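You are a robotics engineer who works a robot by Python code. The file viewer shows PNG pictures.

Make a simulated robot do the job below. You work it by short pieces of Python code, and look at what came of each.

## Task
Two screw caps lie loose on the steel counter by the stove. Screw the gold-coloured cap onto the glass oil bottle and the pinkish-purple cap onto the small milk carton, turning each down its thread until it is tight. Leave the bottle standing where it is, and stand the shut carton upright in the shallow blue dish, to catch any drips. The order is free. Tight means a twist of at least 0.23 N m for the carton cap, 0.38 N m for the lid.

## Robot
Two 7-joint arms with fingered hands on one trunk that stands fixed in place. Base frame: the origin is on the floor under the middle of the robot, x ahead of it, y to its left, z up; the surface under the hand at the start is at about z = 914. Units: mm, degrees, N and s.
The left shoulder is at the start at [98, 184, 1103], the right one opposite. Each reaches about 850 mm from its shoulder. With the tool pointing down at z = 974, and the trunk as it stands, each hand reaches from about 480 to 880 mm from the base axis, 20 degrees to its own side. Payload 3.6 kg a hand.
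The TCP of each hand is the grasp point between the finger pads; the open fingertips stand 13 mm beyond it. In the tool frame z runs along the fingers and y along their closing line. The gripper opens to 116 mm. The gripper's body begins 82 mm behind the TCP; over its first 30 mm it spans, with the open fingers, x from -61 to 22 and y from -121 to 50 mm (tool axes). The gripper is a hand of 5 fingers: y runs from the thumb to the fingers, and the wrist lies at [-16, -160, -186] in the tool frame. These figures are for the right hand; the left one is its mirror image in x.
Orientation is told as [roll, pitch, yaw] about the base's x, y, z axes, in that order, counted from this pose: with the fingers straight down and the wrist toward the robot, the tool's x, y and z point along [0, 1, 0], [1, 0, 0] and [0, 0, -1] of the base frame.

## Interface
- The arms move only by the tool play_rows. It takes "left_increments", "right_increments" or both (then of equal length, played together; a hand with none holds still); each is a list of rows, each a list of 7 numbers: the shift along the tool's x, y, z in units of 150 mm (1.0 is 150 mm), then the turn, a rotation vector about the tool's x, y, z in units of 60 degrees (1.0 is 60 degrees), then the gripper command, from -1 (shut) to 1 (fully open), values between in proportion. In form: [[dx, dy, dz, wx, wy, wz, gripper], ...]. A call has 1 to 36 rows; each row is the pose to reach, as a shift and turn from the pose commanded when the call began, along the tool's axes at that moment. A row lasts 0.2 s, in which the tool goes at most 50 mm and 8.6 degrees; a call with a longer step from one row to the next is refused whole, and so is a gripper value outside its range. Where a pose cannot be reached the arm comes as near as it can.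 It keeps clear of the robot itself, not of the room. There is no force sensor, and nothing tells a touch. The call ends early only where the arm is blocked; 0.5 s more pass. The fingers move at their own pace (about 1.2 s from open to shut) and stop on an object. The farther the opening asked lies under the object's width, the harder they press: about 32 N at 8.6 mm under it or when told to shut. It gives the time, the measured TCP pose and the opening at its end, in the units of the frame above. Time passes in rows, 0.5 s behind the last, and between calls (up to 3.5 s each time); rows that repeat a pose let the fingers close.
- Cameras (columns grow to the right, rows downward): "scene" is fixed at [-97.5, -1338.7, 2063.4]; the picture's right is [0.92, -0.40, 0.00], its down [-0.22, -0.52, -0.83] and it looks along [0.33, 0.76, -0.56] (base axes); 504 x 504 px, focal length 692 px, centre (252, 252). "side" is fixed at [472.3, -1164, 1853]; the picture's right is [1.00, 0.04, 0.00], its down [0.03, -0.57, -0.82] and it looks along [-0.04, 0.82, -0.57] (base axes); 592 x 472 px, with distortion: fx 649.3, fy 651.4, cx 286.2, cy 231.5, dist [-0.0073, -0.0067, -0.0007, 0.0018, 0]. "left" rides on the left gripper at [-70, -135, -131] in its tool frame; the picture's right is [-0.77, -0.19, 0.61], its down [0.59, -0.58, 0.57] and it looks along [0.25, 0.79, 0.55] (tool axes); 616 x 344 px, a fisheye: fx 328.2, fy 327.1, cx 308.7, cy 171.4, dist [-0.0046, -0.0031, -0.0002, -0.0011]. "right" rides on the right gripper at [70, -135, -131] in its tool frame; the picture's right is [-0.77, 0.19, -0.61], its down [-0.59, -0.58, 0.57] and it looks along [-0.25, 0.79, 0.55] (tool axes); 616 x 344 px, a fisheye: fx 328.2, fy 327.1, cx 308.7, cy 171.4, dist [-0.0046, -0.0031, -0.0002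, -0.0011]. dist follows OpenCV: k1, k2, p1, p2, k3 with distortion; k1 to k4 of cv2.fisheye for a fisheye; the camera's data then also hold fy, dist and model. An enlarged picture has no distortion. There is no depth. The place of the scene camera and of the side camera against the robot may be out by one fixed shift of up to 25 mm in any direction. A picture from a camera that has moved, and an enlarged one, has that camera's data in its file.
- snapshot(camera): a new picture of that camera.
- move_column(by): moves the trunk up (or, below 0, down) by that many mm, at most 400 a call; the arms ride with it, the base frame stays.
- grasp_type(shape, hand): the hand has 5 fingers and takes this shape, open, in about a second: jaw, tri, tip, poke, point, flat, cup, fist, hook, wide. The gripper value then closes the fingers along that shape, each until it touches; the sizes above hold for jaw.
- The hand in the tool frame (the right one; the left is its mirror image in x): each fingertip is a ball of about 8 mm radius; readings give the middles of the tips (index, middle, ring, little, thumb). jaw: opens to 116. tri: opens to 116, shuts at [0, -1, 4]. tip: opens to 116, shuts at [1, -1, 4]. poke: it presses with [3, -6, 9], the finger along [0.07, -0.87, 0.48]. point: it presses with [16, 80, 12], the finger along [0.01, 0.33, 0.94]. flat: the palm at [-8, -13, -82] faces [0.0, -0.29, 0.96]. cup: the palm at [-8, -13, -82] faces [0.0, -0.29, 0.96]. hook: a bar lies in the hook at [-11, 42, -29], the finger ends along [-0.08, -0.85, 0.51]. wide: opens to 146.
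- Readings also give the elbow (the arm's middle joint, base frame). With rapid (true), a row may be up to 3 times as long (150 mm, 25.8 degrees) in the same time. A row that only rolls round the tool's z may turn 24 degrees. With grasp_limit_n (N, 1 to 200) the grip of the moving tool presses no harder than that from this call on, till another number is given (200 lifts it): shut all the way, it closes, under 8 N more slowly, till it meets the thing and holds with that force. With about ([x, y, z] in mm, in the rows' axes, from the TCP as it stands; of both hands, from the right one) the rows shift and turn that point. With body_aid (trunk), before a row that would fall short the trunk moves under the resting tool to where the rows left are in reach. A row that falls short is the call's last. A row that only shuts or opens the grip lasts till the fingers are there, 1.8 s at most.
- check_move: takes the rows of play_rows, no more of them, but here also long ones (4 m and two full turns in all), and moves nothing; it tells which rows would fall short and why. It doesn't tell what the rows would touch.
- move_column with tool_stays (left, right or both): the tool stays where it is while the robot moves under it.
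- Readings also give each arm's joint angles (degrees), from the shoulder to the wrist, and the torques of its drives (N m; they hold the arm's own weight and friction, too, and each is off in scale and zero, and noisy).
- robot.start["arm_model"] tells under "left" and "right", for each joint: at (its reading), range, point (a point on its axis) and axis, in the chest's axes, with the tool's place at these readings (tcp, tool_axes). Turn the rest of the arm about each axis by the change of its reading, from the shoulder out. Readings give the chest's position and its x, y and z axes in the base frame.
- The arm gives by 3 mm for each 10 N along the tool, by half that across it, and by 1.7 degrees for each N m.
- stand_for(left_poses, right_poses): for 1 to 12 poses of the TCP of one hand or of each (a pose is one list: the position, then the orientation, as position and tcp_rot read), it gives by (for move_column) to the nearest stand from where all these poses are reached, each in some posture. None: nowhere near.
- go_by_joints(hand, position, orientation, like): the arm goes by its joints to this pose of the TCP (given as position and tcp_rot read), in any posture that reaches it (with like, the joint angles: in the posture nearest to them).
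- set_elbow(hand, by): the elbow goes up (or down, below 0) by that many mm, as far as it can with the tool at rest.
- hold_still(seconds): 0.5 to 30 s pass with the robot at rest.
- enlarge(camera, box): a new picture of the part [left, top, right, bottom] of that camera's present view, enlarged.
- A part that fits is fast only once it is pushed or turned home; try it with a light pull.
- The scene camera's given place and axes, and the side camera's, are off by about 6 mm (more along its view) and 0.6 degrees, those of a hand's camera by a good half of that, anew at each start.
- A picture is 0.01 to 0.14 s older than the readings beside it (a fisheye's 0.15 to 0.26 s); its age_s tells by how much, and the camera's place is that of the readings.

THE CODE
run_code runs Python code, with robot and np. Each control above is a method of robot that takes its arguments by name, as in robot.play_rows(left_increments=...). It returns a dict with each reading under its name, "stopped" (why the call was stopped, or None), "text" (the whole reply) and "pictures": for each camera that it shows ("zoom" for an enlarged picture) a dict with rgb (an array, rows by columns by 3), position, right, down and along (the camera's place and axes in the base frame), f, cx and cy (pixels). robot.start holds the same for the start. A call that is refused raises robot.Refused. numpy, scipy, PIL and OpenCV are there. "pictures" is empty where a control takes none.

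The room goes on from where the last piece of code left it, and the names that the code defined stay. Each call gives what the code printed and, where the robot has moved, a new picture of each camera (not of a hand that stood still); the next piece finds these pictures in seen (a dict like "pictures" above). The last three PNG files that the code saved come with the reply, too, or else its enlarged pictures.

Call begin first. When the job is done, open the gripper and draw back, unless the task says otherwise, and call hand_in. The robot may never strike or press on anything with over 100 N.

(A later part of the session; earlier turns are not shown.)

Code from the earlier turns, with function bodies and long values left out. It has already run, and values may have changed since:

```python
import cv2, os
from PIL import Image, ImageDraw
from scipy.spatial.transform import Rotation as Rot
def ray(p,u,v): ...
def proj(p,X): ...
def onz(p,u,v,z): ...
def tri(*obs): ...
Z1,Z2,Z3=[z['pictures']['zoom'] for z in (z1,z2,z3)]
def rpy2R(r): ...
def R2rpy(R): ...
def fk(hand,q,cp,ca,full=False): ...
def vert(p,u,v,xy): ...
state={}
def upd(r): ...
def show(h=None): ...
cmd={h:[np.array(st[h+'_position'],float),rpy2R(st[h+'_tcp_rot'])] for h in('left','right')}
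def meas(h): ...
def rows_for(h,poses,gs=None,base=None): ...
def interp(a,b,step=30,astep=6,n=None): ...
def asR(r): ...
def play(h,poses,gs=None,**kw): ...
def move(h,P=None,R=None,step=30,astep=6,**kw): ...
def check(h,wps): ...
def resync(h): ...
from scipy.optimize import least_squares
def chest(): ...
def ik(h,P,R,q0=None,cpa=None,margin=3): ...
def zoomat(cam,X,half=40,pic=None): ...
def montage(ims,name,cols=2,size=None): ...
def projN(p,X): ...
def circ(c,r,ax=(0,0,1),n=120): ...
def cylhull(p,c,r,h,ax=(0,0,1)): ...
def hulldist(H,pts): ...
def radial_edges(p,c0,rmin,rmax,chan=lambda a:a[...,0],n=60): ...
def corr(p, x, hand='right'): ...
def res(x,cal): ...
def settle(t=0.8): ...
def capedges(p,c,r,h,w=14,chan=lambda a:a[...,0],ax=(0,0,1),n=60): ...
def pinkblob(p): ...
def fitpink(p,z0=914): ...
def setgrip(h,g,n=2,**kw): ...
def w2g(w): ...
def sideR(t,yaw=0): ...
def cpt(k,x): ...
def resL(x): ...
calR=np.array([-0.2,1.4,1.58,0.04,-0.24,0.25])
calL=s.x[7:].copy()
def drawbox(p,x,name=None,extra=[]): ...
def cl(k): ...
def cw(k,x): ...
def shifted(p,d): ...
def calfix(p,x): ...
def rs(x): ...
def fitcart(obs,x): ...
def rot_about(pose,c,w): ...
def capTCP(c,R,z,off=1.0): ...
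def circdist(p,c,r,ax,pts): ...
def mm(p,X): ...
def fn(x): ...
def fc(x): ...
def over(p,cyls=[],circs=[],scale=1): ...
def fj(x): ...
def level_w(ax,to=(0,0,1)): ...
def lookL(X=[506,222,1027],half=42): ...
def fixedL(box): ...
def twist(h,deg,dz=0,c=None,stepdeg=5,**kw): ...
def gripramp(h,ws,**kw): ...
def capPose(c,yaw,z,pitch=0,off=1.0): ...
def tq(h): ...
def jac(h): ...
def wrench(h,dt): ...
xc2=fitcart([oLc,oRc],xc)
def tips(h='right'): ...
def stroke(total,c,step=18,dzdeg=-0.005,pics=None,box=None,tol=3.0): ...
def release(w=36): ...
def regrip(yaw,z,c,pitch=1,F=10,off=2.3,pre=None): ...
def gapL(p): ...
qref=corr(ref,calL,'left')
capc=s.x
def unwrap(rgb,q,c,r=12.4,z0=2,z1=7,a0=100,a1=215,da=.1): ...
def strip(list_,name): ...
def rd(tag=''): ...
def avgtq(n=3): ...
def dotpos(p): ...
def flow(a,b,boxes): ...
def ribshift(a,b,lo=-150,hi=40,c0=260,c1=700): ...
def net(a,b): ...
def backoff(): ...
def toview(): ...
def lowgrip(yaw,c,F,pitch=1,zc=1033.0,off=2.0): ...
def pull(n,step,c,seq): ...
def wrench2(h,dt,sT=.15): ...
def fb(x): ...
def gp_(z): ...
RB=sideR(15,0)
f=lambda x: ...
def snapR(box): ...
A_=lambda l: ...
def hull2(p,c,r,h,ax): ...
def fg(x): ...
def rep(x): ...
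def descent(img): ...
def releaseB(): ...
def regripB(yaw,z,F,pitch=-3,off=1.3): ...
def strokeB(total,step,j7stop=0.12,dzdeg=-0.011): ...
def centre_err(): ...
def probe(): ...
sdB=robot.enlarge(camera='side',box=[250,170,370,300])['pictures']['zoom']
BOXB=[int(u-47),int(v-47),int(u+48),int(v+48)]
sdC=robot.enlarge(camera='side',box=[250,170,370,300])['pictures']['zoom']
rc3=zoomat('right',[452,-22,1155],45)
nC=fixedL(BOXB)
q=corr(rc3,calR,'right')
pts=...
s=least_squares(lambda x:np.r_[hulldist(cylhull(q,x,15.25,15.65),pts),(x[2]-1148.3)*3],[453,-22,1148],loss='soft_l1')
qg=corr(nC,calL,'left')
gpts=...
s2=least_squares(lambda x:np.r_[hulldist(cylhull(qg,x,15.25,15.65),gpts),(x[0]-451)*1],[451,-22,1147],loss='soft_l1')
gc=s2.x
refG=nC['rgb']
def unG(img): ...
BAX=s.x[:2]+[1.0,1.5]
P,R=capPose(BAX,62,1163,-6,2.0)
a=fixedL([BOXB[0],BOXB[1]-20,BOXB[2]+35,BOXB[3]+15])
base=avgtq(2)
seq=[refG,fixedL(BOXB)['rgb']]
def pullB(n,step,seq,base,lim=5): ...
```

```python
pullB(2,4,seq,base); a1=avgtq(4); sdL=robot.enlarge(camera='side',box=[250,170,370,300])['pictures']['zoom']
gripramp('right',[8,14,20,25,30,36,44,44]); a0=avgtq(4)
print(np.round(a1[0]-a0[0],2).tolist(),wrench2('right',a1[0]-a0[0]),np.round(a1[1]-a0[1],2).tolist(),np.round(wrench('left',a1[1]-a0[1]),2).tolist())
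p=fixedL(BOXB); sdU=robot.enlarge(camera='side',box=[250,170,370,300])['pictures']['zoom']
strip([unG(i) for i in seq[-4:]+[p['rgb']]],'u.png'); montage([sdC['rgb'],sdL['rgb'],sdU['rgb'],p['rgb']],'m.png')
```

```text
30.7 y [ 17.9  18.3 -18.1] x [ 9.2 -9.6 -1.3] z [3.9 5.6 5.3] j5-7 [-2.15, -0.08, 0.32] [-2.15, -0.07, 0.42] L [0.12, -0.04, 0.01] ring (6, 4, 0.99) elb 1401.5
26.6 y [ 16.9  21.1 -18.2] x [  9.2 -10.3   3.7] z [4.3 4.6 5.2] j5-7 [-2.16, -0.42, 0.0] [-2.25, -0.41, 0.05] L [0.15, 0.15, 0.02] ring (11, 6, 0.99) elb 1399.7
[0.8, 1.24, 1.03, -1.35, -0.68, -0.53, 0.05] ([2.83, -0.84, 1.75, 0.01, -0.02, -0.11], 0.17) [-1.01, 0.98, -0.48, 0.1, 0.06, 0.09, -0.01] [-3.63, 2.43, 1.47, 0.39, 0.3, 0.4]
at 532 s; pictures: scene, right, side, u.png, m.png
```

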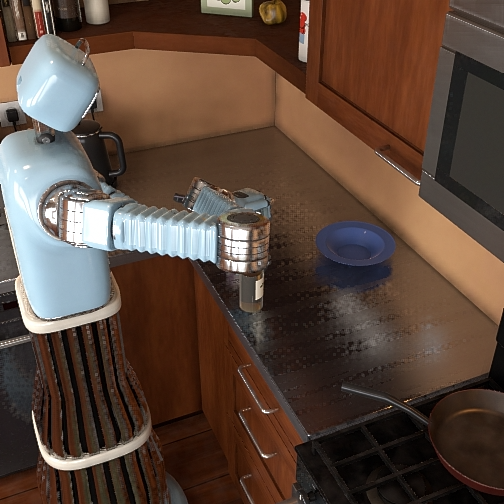

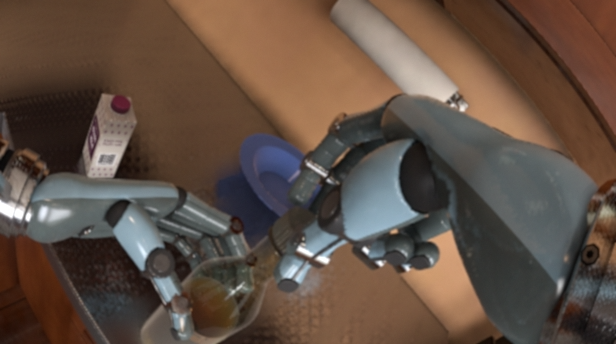

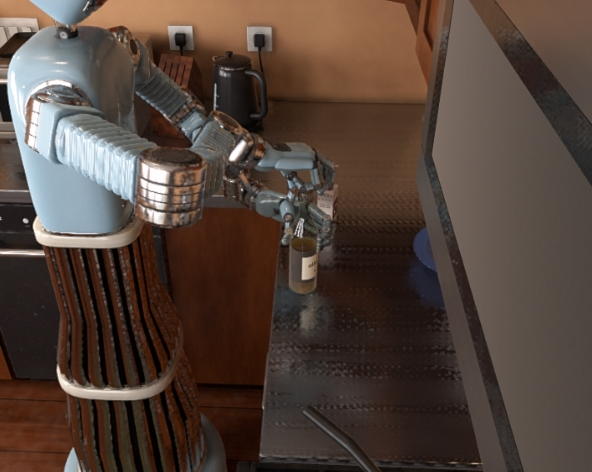

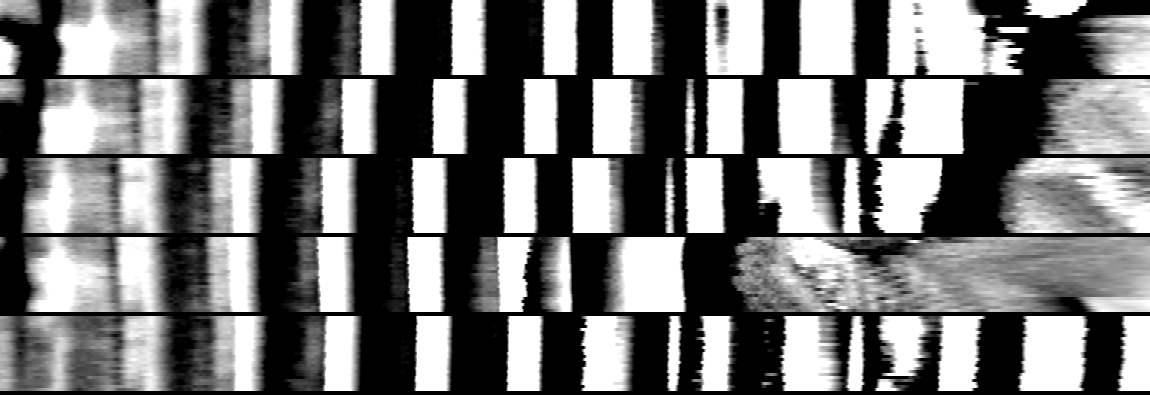

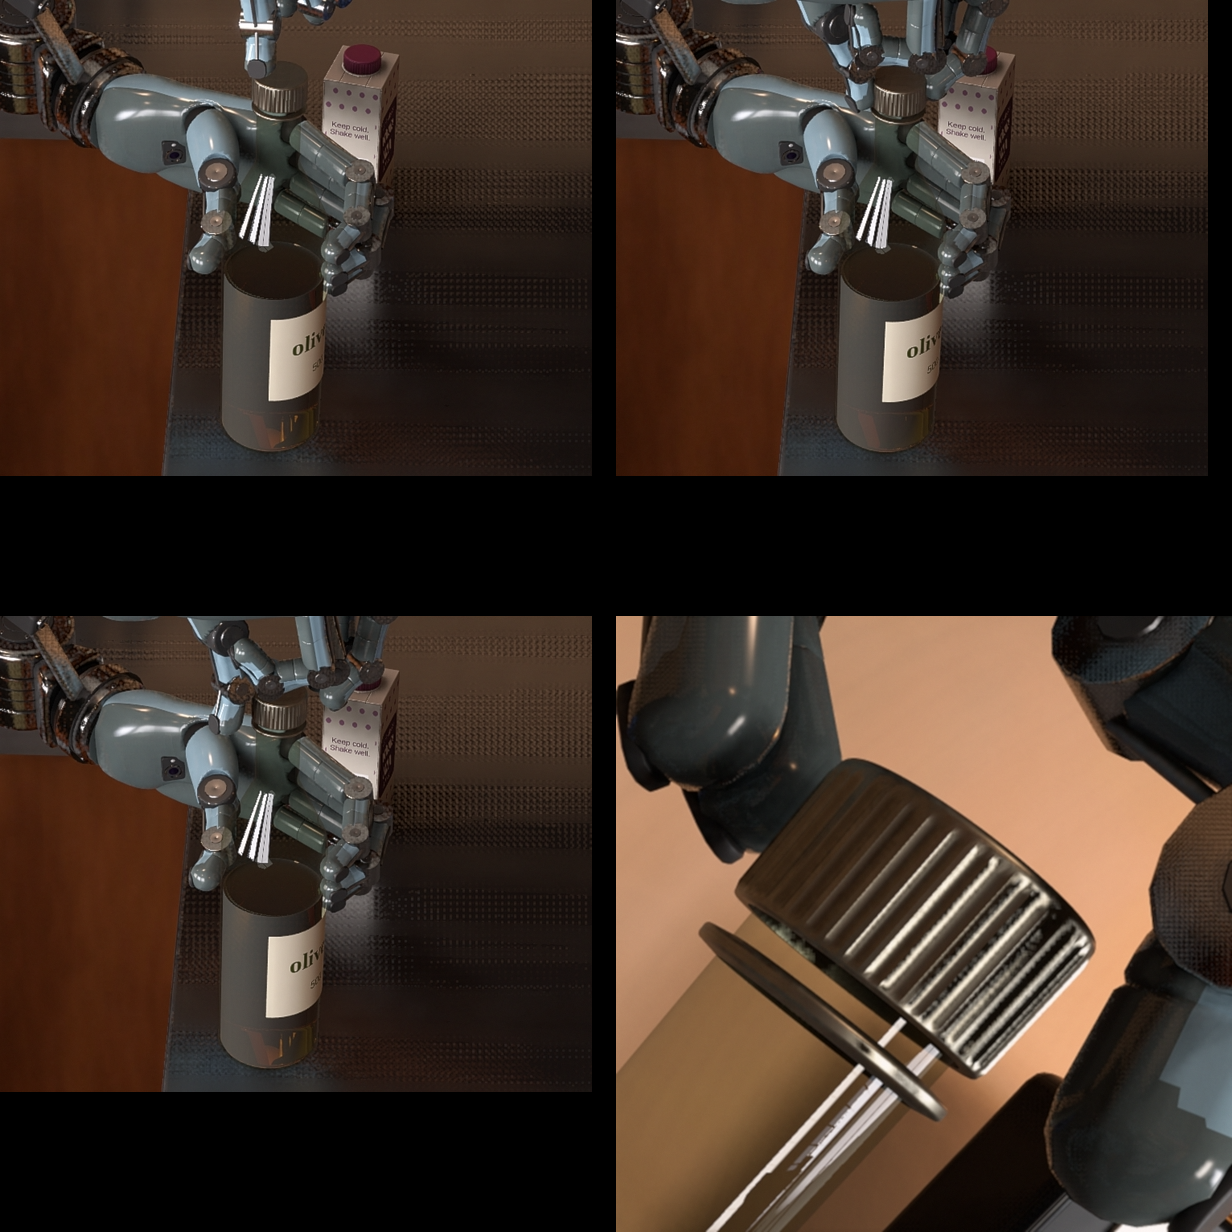

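```python
P,R=capPose(BAX,66,1162.8,-6,2.0); move('right',P,R,step=5); settle(.6); pB0=fixedL(BOXB)
xc,yc=probe(); gripramp('right',[26,32,36,36])
d=cmd['right'][1]@np.array([(xc-0.5)*.8,(yc-1.0)*.8,0]); BAX=BAX+d[:2]; move('right',cmd['right'][0]+[d[0],d[1],0]); twist('right',-2,0,c=np.r_[BAX,1000]); base=avgtq(2); print(BAX,base[0][4:])
gripramp('right',[30,26,22,19,16,13,0,0,0],grasp_limit_n=200); settle(.5); rd('grip'); seq=[pB0['rgb'],fixedL(BOXB)['rgb']]
for k in range(9):
    pullB(1,3.5,seq,base); t=tips()
    if state['right_joint torques'][6]>0.38 or abs(t[0,1]-t[1,1])>3.5 or t[2,0]>2.5: break
a1=avgtq(4); seq.append(fixedL(BOXB)['rgb']); gripramp('right',[8,14,20,25,30,36,44,44]); a0=avgtq(4)
print(np.round(a1[2][:,6],2).tolist(),np.round(a1[0]-a0[0],2).tolist(),wrench2('right',a1[0]-a0[0]),np.round(a1[1]-a0[1],2).tolist(),np.round(wrench('left',a1[1]-a0[1]),2).tolist())
p=fixedL(BOXB); strip([unG(i) for i in seq+[p['rgb']]],'u.png')
```

```text
probe [ 21.9  21.4 -21.2] [ 8.5 -8.9  0.5] 0.3 1.3
[456.4 -22.1] [ 0.   0.9 -0.1]
grip yaw 64.0 w 23.4 y [ 19.6  20.2 -16.9] x [10.9 -9.5  0.6] z [5.2 5.3 3.2] dP [-0.9 -4.2 -0.2] 
   tR [13.98, 3.18, 8.81, -1.4, 0.16, 1.3, 0.03] tL [6.78, 3.83, 1.99, 1.52, -0.38, 0.07, -0.25]
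60.7 y [ 19.6  20.2 -17.2] x [10.9 -9.5 -0.9] z [5.2 5.3 3. ] j5-7 [-0.2, 1.4, -0.09] [0.01, 1.21, 0.04] L [-0.09, 0.07, 0.0] ring (-5, -1, 1.0) elb 1466.1
57.4 y [ 18.9  19.5 -18.5] x [  8.6 -10.2  -1.9] z [3.4 4.7 5.5] j5-7 [-0.27, 1.13, 0.01] [-0.1, 1.24, 0.12] L [-0.11, 0.24, 0.01] ring (3, 2, 0.99) elb 1444.4
54.0 y [ 19.   19.5 -18.1] x [ 10.  -10.2  -2.4] z [5.2 4.7 4.4] j5-7 [-0.46, 0.93, 0.1] [-0.36, 0.99, 0.13] L [-0.11, 0.11, -0.03] ring (3, 2, 1.0) elb 1430.1
50.7 y [ 17.8  19.5 -17.7] x [  9.9 -10.2  -2.6] z [5.4 4.7 5. ] j5-7 [-0.66, 0.87, 0.28] [-0.66, 0.82, 0.26] L [-0.11, -0.06, 0.08] ring (2, 0, 0.99) elb 1421.7
46.8 y [ 19.3  18.8 -17.7] x [10.2 -9.1 -2.6] z [5.  4.8 5. ] j5-7 [-0.99, 0.74, 0.37] [-0.82, 1.18, 0.4] L [-0.06, 0.25, 0.06] ring (0, -2, 1.0) elb 1408.8
[0.38, 0.34, 0.35, 0.33] [0.99, -1.25, 1.76, 1.08, 0.07, 0.64, 0.48] ([-1.37, 3.68, 2.8, -0.03, -0.04, -0.62], 0.17) [0.47, -1.19, 0.06, 0.04, -0.01, 0.07, -0.01] [1.89, -3.38, -1.14, -0.14, -0.18, 0.26]
at 560 s; pictures: scene, right, side, u.png
```

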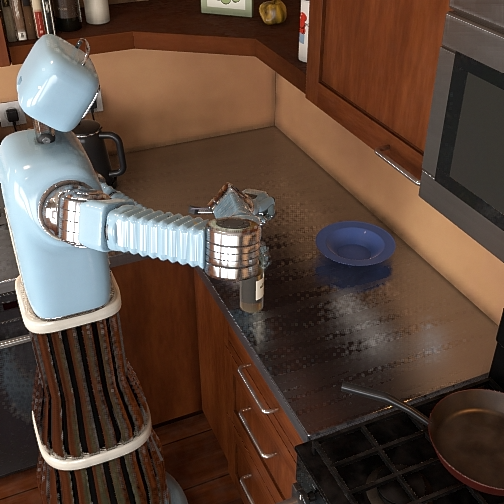

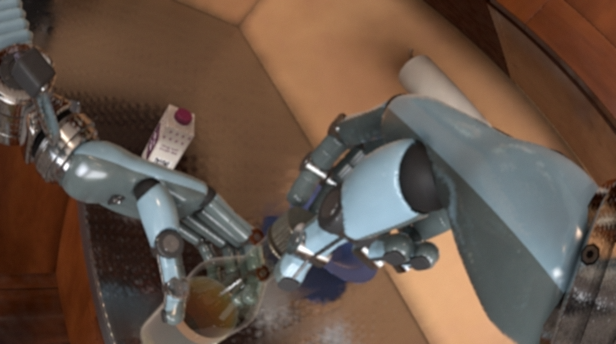

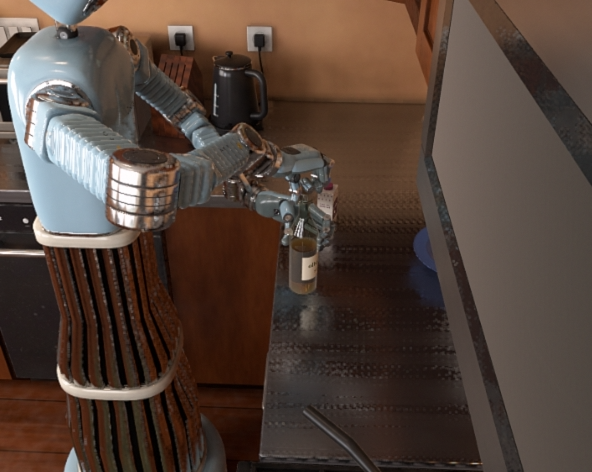

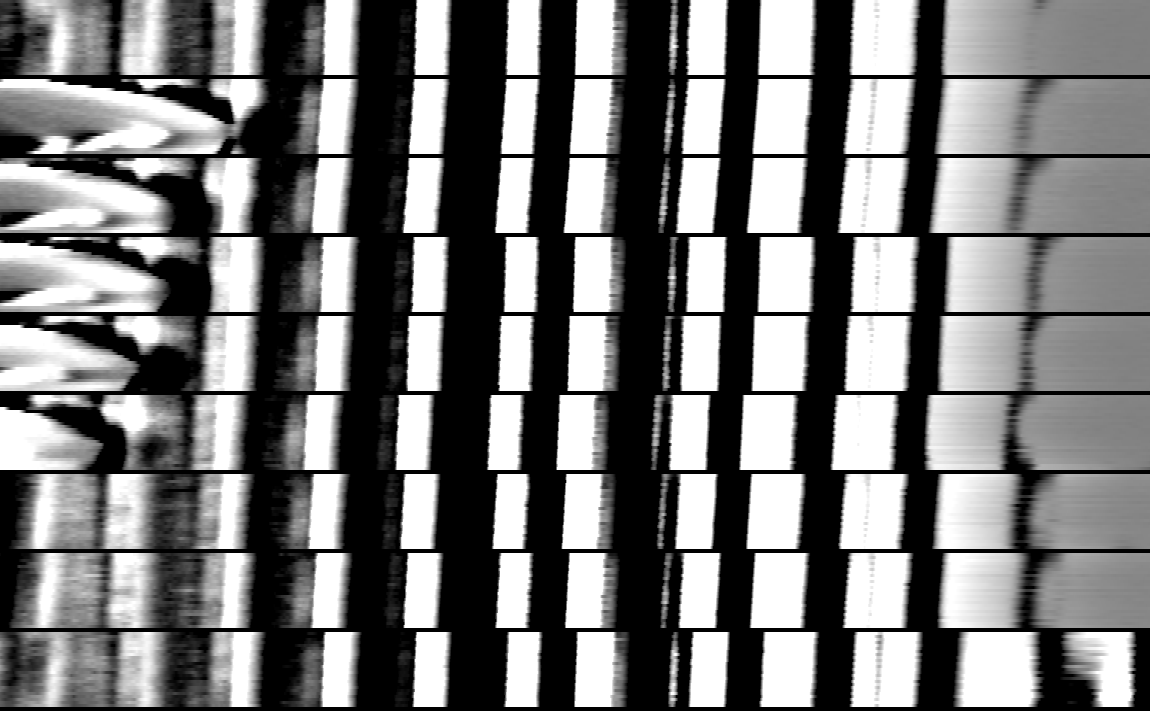

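```python
move('right',cmd['right'][0]+[0,0,30],step=6); move('right',[455,-40,1240],[0,0,40],step=15)
move('left',cmd['left'][0]+[0,0,3.5],step=2); gripramp('left',[50,54,57,60,63,66,70,76,85,100,116,116],grasp_limit_n=200); settle(.6)
sd=robot.enlarge(camera='side',box=[250,170,370,300])['pictures']['zoom']; nb=fixedL(BOXB)
P,R=cmd['left']; move('left',P-R[:,2]*88,step=12); move('left',[450,110,1130],RB,step=18); show()
sd2=robot.enlarge(camera='side',box=[250,170,370,300])['pictures']['zoom']
montage([Z1['rgb'],sd['rgb'],sd2['rgb'],nb['rgb']],'m.png')
```

```text
left [451.4, 109.9, 1129.9] [-75.3, -0.1, 0.1] w 114.8 q [7.3, 67.7, -36.1, 120.6, 121.3, 4.2, 13.6] elb [75.6, 473.0, 1238.8]
right [453.3, -41.1, 1240.4] [0.2, -0.2, 40.0] w 43.2 q [93.0, 75.8, -82.7, 131.7, 64.7, -42.8, 53.0] elb [232.0, -421.2, 1473.0]
t 571.0 chest [4.2, -0.9, 1369.0] [0.9999, 0.0, -0.0142]
at 571 s; pictures: scene, right, left, side, m.png
```

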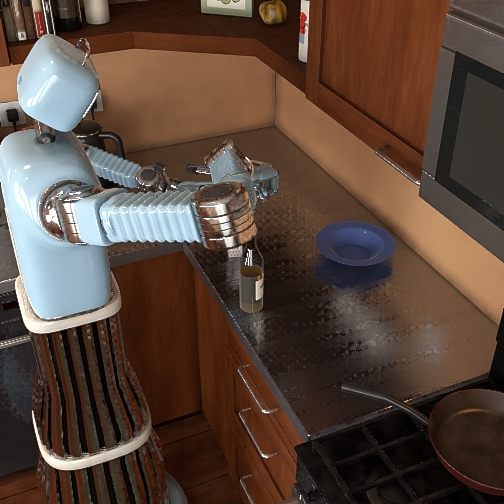

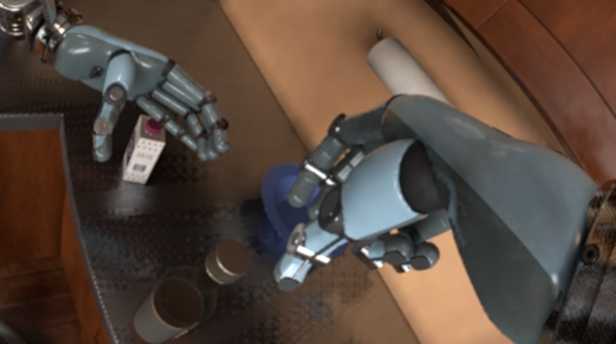

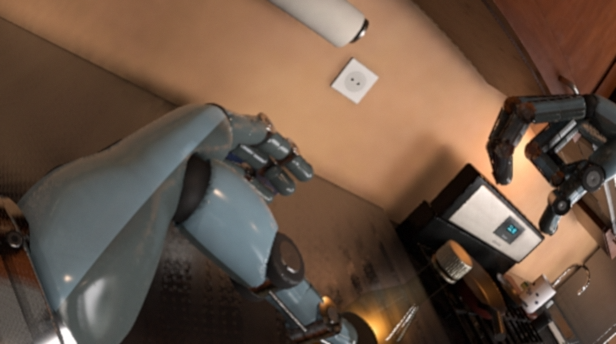

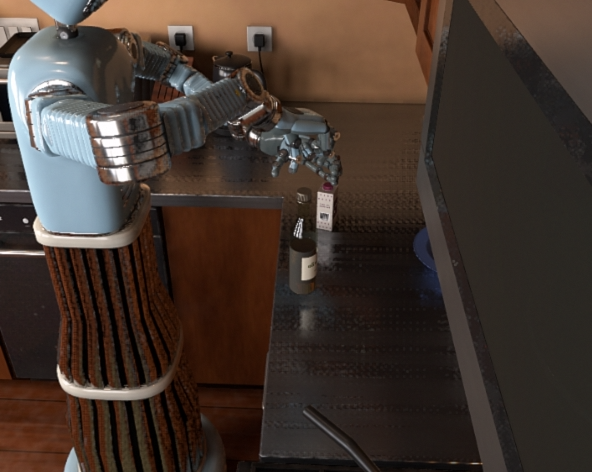

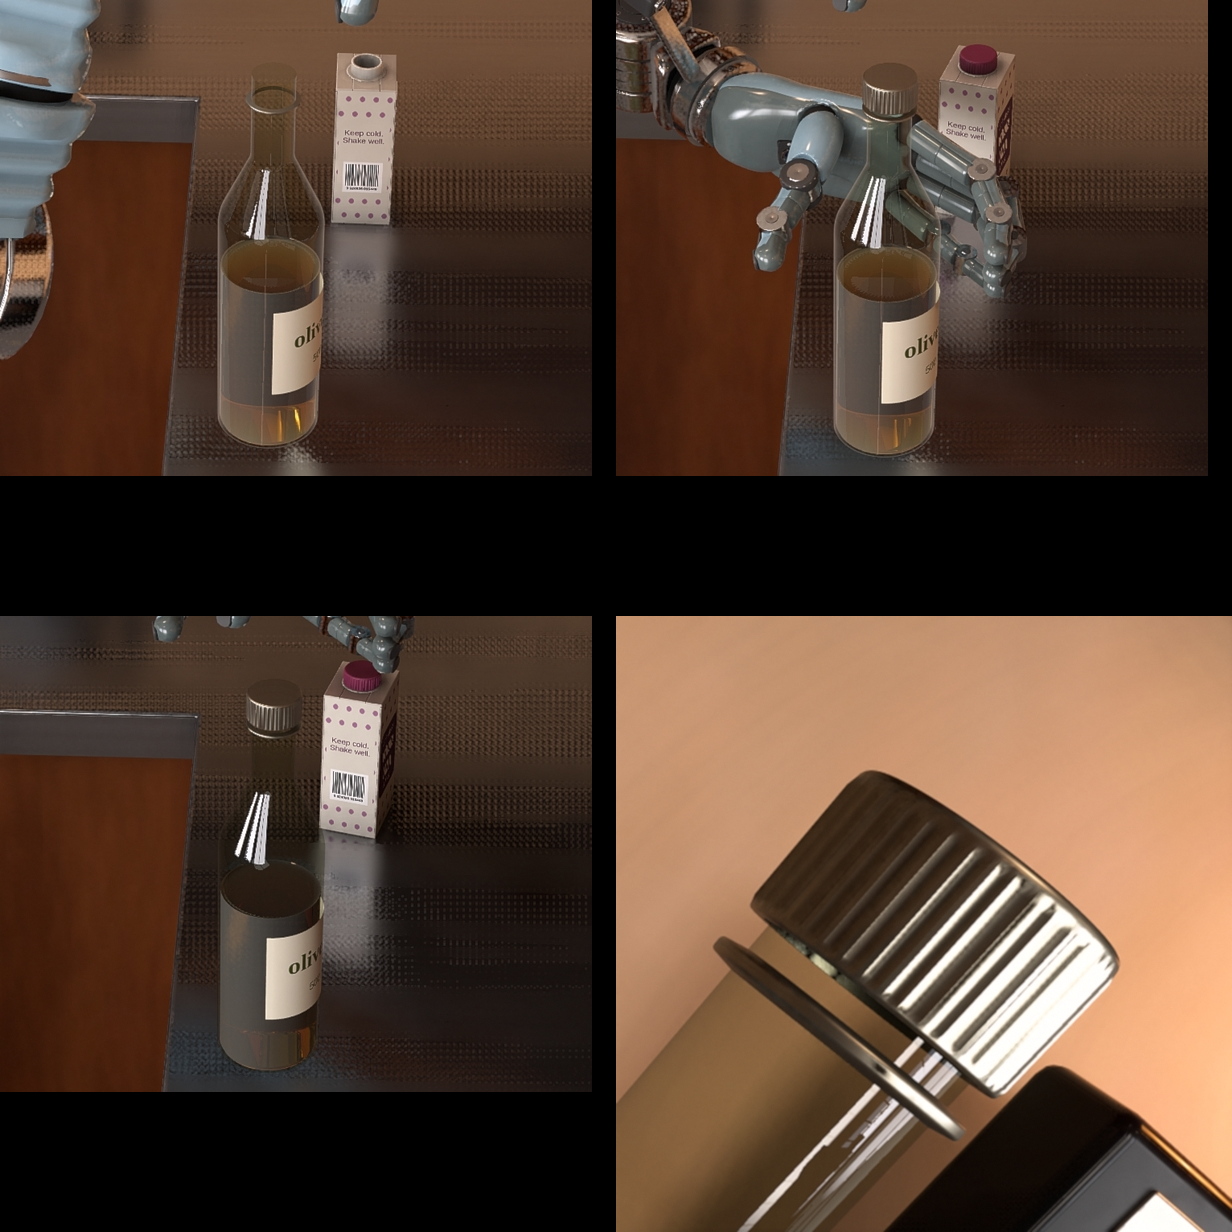

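```python
RC=rpy2R([-74.8,-0.8,-0.7]); GCt=np.array([503.5,227.6,974.5])
move('left',[475,300,1125],RB,step=25); move('left',GCt-RC[:,2]*80+[0,0,10],RC,step=20); setgrip('left',w2g(84))
move('left',GCt-RC[:,2]*35,RC,step=15); move('left',GCt,RC,step=10); settle(.5)
gripramp('left',[70,60,52,48,45,42,40,38,36,33,30,0,0],grasp_limit_n=30); settle(.6); show('left'); print(state['left_fingertips'])
move('left',cmd['left'][0]+[0,0,-3.5],step=2); settle(.5)
move('right',[490,100,1235],[0,0,42],step=25); move('right',[506,222,1200],[0,0,45],step=25); move('right',[506,222,1100],[0,0,45],step=20); settle(); show('right')
lc=zoomat('left',[506,222,985],105); rc=zoomat('right',[506,222,990],70); sc=zoomat('side',[516,222,1000],45)
montage([lc['rgb'],rc['rgb'],sc['rgb']],'m.png')
```

```text
left [504.6, 227.5, 974.7] [-74.8, -0.7, -0.5] w 37.4 q [5.4, 35.1, -6.6, 68.3, 130.0, -46.5, -26.2] elb [80.7, 365.0, 1114.2]
t 584.9 chest [4.8, 0.3, 1367.0] [0.9999, 0.0001, -0.0141]
[[-9.0, 28.0, 5.4], [9.1, 29.7, 5.6], [28.3, 31.6, 0.7], [42.6, 25.4, -16.9], [0.6, -24.1, 4.1]]
right [505.0, 219.7, 1101.8] [-0.3, -0.1, 45.1] w 43.2 q [88.2, 20.5, -89.0, 89.8, 42.9, -43.8, 66.8] elb [355.5, -180.5, 1368.3]
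t 591.8 chest [3.9, 1.2, 1367.7] [0.9999, 0.0, -0.0135]
at 592 s; pictures: scene, right, left, side, m.png
```

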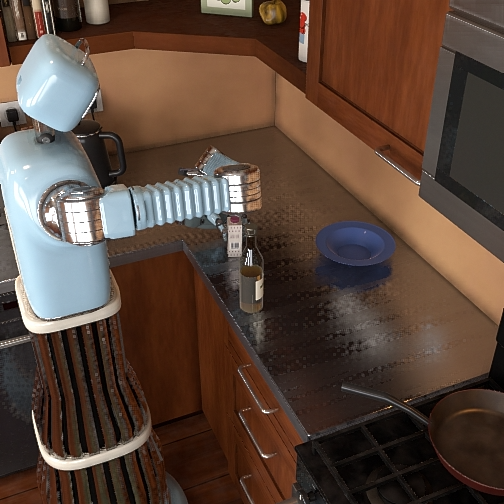

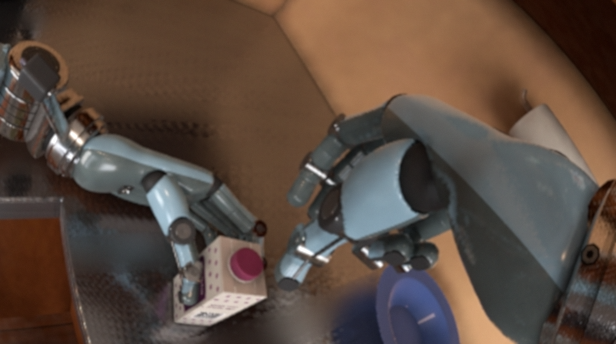

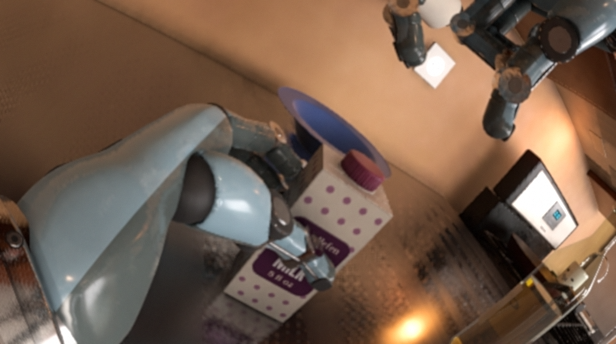

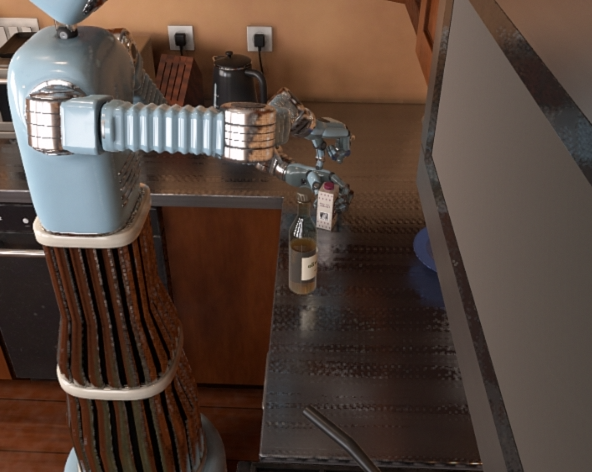

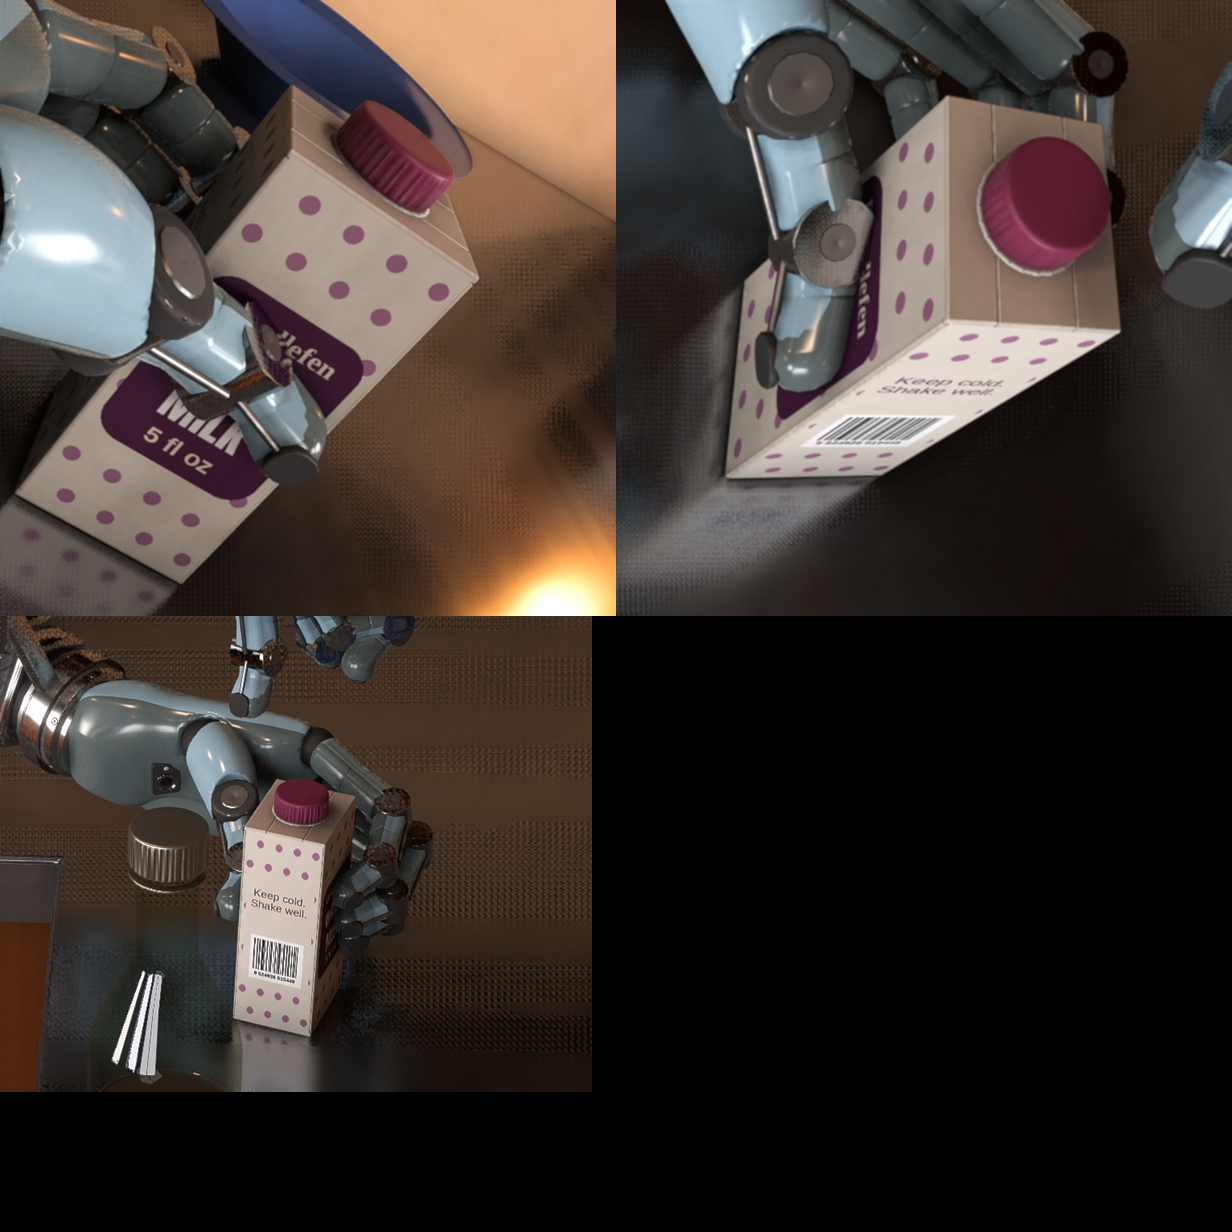

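```python
oLc=(corr(lc,calL,'left'),dict(D=(292,84),A=(291,150),B=(479,277),A0=(16,495),B0=(180,583)))
oRc=(corr(rc,calR,'right'),dict(A=(946-616,96),B=(948-616,321),C=(1121-616,332),D=(1102-616,124),B0=(726-616,477),C0=(884-616,475)))
xa=fitcart([oLc],xc2); xb=fitcart([oRc],xc2)
ax=Rot.from_euler('xyz',(xa[3:6]+xb[3:6])/2,degrees=True).apply([0,0,1]); w=level_w(ax,(0.004,0,1)); print(w)
piv=(xa[:3]+xb[:3])/2; P,R=rot_about(cmd['left'],piv,w); move('left',P,R,step=1.5,astep=1); settle(.6)
nl=rot_about((cw('N',xa),np.eye(3)),piv,w)[0]; print(nl)
CAX=nl[:2]+[4.0,0.0]
u,v=proj(robot.snapshot(camera='left')['pictures']['left'],nl+[0,0,-1]); BOXL=[int(u-42),int(v-42),int(u+42),int(v+42)]
gripramp('right',[38,38]); P,R=capPose(CAX,50,1060,-1,1.5); move('right',P,R,step=12); P,R=capPose(CAX,50,1037.3,-1,1.5); move('right',P,R,step=4); settle(.6); p0=fixedL(BOXL)
gripramp('right',[32,28,25,22,19,16,14,14],grasp_limit_n=6); settle(.5); rd('probe'); print(centre_err(),state['right_elbow']); p1=fixedL(BOXL)
montage([p0['rgb'],p1['rgb']],'m.png')
```

```text
pose [503.78, 226.88, 912.34, -0.2, 1.63, -18.52] rms 0.17352022404436793 neck [ 507.   226.2 1027.8]
pose [506.78, 227.16, 913.02, -0.2, 1.51, -18.77] rms 0.24511674660292232 neck [ 509.8  226.6 1028.5]
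[-0.3 -1.3  0. ]
[ 504.4  226.9 1027.8]
probe yaw 49.7 w 15.0 y [ 17.4  16.3 -16.5] x [  8.8 -10.2  -0.1] z [4.6 4.6 3.4] dP [-0.8 -0.1  0.6] 
   tR [14.98, 3.85, 7.67, 0.67, -0.47, 0.29, -0.11] tL [7.91, 8.1, 3.39, 1.99, 0.25, 0.69, -0.16]
(np.float64(0.3576923076923064), np.float64(1.2750000000000008)) [350.7, -175.8, 1319.6]
at 601 s; pictures: scene, right, left, side, m.png
```

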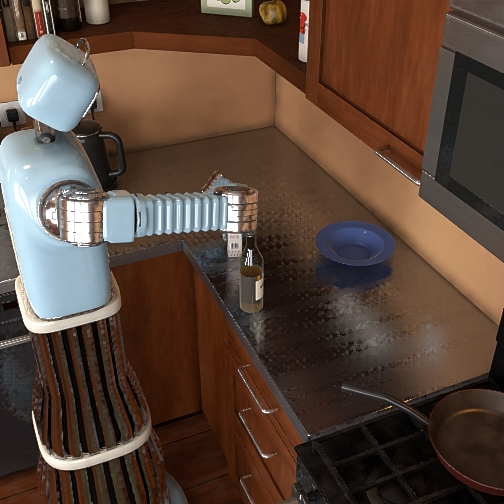

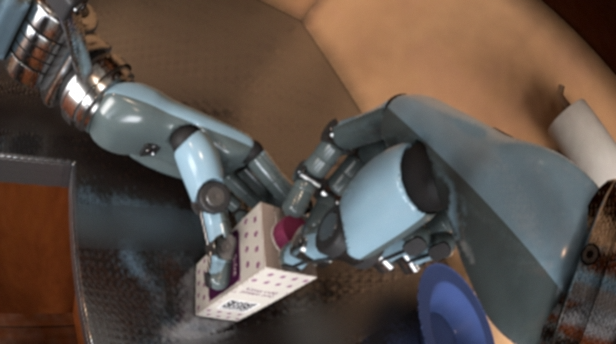

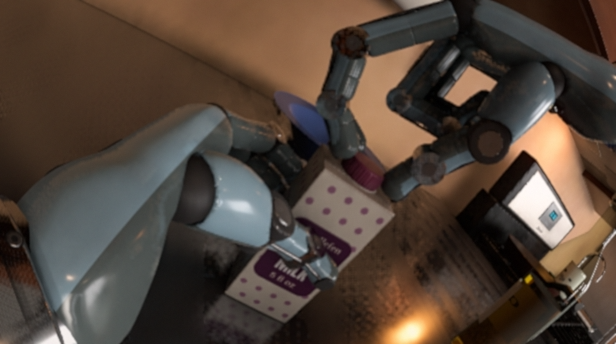

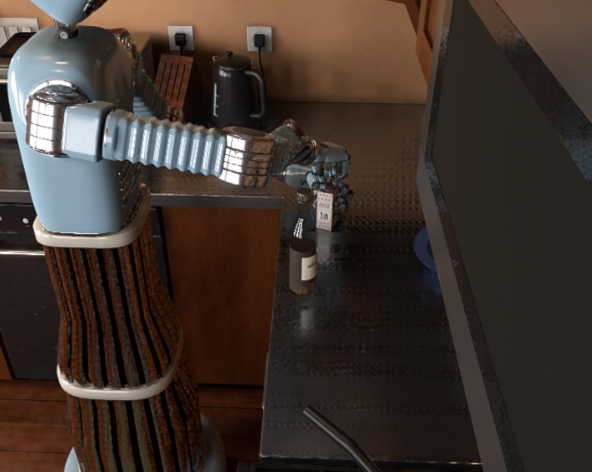

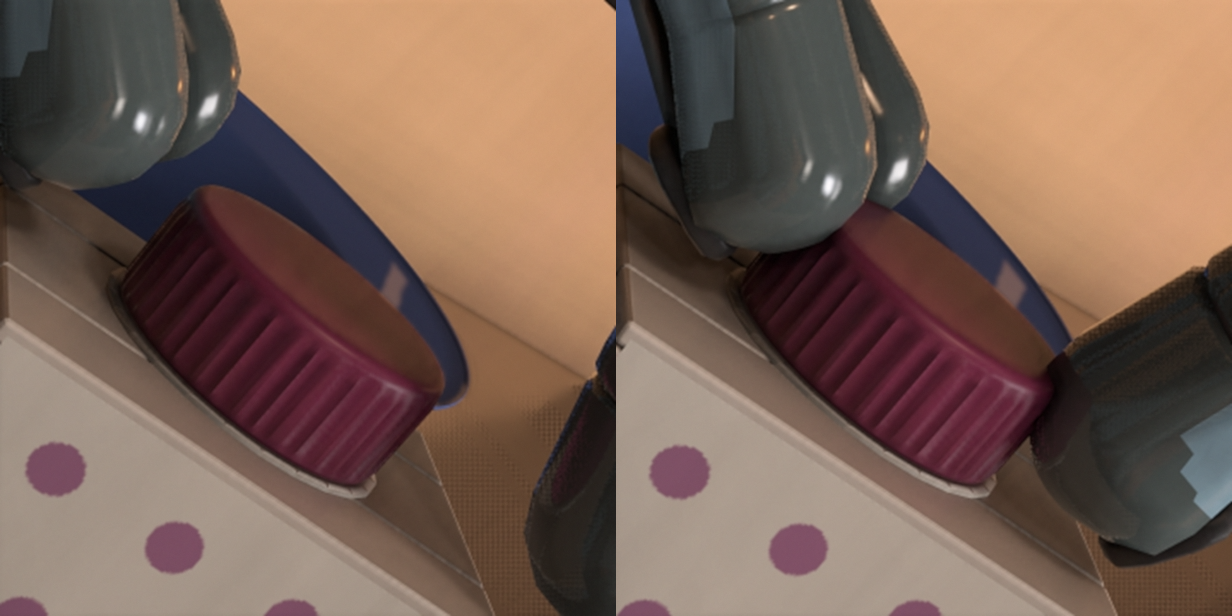

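```python
gripramp('right',[20,24,24]); P,R=capPose(CAX,50,1035.4,-1,1.5); move('right',P,R); twist('right',-2,0,c=np.r_[CAX,1000]); base=avgtq(3); rd('open'); print(state['right_position'])
gripramp('right',[20,17,14,12,9,6,0,0,0],grasp_limit_n=200); settle(.5); rd('grip'); print(state['right_position'],wrench2('right',tq('right')-base[0]))
seq=[p0['rgb'],fixedL(BOXL)['rgb']]
def pullC(n,step,jstop=0.25):
    for k in range(n):
        twist('right',-step,0,c=np.r_[CAX,1000],stepdeg=4); j=state['right_joint torques'][6]; settle(.5); t=tips(); seq.append(fixedL(BOXL)['rgb']); j2=state['right_joint torques'][6]
        print(state['right_tcp_rot'][2],'z',state['right_position'][2],'y',t[:,1],'x',t[:,0],'j7',j,j2,'dot',dotpos(seq[-1]),'ribs',ribshift(seq[-2],seq[-1],-90,30,230,560))
        if (j+j2)/2>jstop or abs(t[2,0])>5.5 or t[2,0]>2 or abs(t[0,1]-t[1,1])>3.5: break
pullC(8,3.5)
a1=avgtq(4); seq.append(fixedL(BOXL)['rgb']); gripramp('right',[8,14,18,22,26,30,30]); a0=avgtq(4)
print(np.round(a1[2][:,6],2).tolist(),np.round(a1[0]-a0[0],2).tolist(),wrench2('right',a1[0]-a0[0]),np.round(a1[1]-a0[1],2).tolist(),np.round(wrench('left',a1[1]-a0[1]),2).tolist())
move('right',cmd['right'][0]+[0,0,2]); gripramp('right',[38,38]); P,R=capPose(CAX,50,1037.3,-1,1.5); move('right',P,R,step=4); settle(.6); p2=fixedL(BOXL); print('net',net(p0['rgb'],p2['rgb']))
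strip([unwrap(i,qref,capc) for i in seq+[p2['rgb']]],'u.png'); montage([seq[1],seq[-1]],'m.png')
```

```text
open yaw 48.0 w 25.2 y [ 20.3  19.6 -21. ] x [  8.5 -10.9   0.1] z [3.8 5.  3.9] dP [ 0.2 -0.8  0.9] 
   tR [15.1, 4.37, 7.94, -0.29, -0.91, 0.34, -0.13] tL [7.57, 8.27, 2.71, 1.88, 0.14, 0.51, -0.19]
[507.5, 224.9, 1036.3]
grip yaw 48.0 w 19.4 y [ 15.6  16.4 -14.3] x [ 9.9 -9.5 -0.3] z [3.9 4.2 3.6] dP [ 0.1 -0.3  1.4] 
   tR [13.99, 3.98, 6.98, -0.48, -0.69, 0.08, -0.11] tL [7.33, 8.0, 3.32, 1.95, 0.17, 0.76, -0.21]
[507.4, 225.4, 1036.8] ([0.64, 0.91, -2.66, -0.01, -0.01, -0.1], 0.14)
44.8 z 1036.4 y [ 15.6  16.4 -15.1] x [ 9.9 -9.5 -1.2] j7 -0.2 -0.11 dot [ 57.2 473.9] ribs (np.float64(0.1), np.float64(1.0))
41.3 z 1036.3 y [ 15.6  16.4 -15.3] x [ 9.9 -9.5 -2.1] j7 -0.06 -0.11 dot [ 56.2 473.4] ribs (np.float64(-0.3), np.float64(1.0))
38.0 z 1036.4 y [ 15.6  15.7 -14.6] x [  9.9 -10.2  -1. ] j7 0.01 0.02 dot [ 54.  467.3] ribs (np.float64(-1.6), np.float64(1.0))
34.2 z 1036.0 y [ 14.6  17.3 -15.9] x [  9.7 -10.   -0.5] j7 0.01 -0.1 dot [ 54.8 467. ] ribs (np.float64(0.2), np.float64(1.0))
31.1 z 1036.4 y [ 14.6  16.7 -15.6] x [11.6 -9.2 -0.1] j7 0.03 0.05 dot [ 54.4 467. ] ribs (np.float64(0.0), np.float64(1.0))
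27.9 z 1036.1 y [ 14.8  16.6 -15.8] x [  9.  -10.6  -1.5] j7 0.06 -0.02 dot [ 57.8 465.7] ribs (np.float64(0.5), np.float64(1.0))
24.1 z 1036.3 y [ 14.5  16.6 -15.4] x [  9.1 -10.6   2.3] j7 0.02 -0.1 dot [ 59.8 465.1] ribs (np.float64(0.8), np.float64(0.98))
[-0.11, -0.08, -0.13, -0.09] [-1.57, 1.28, -1.65, -0.7, 0.95, -0.86, 0.0] ([-1.67, -3.76, -2.32, -0.01, 0.06, -0.21], 0.14) [-0.68, 0.07, 0.68, -0.49, 0.03, 0.47, 0.03] [-1.03, 0.38, 0.0, 0.08, 0.01, 0.61]
net (np.float64(0.3), np.float64(1.0))
at 627 s; pictures: scene, right, side, u.png, m.png
```

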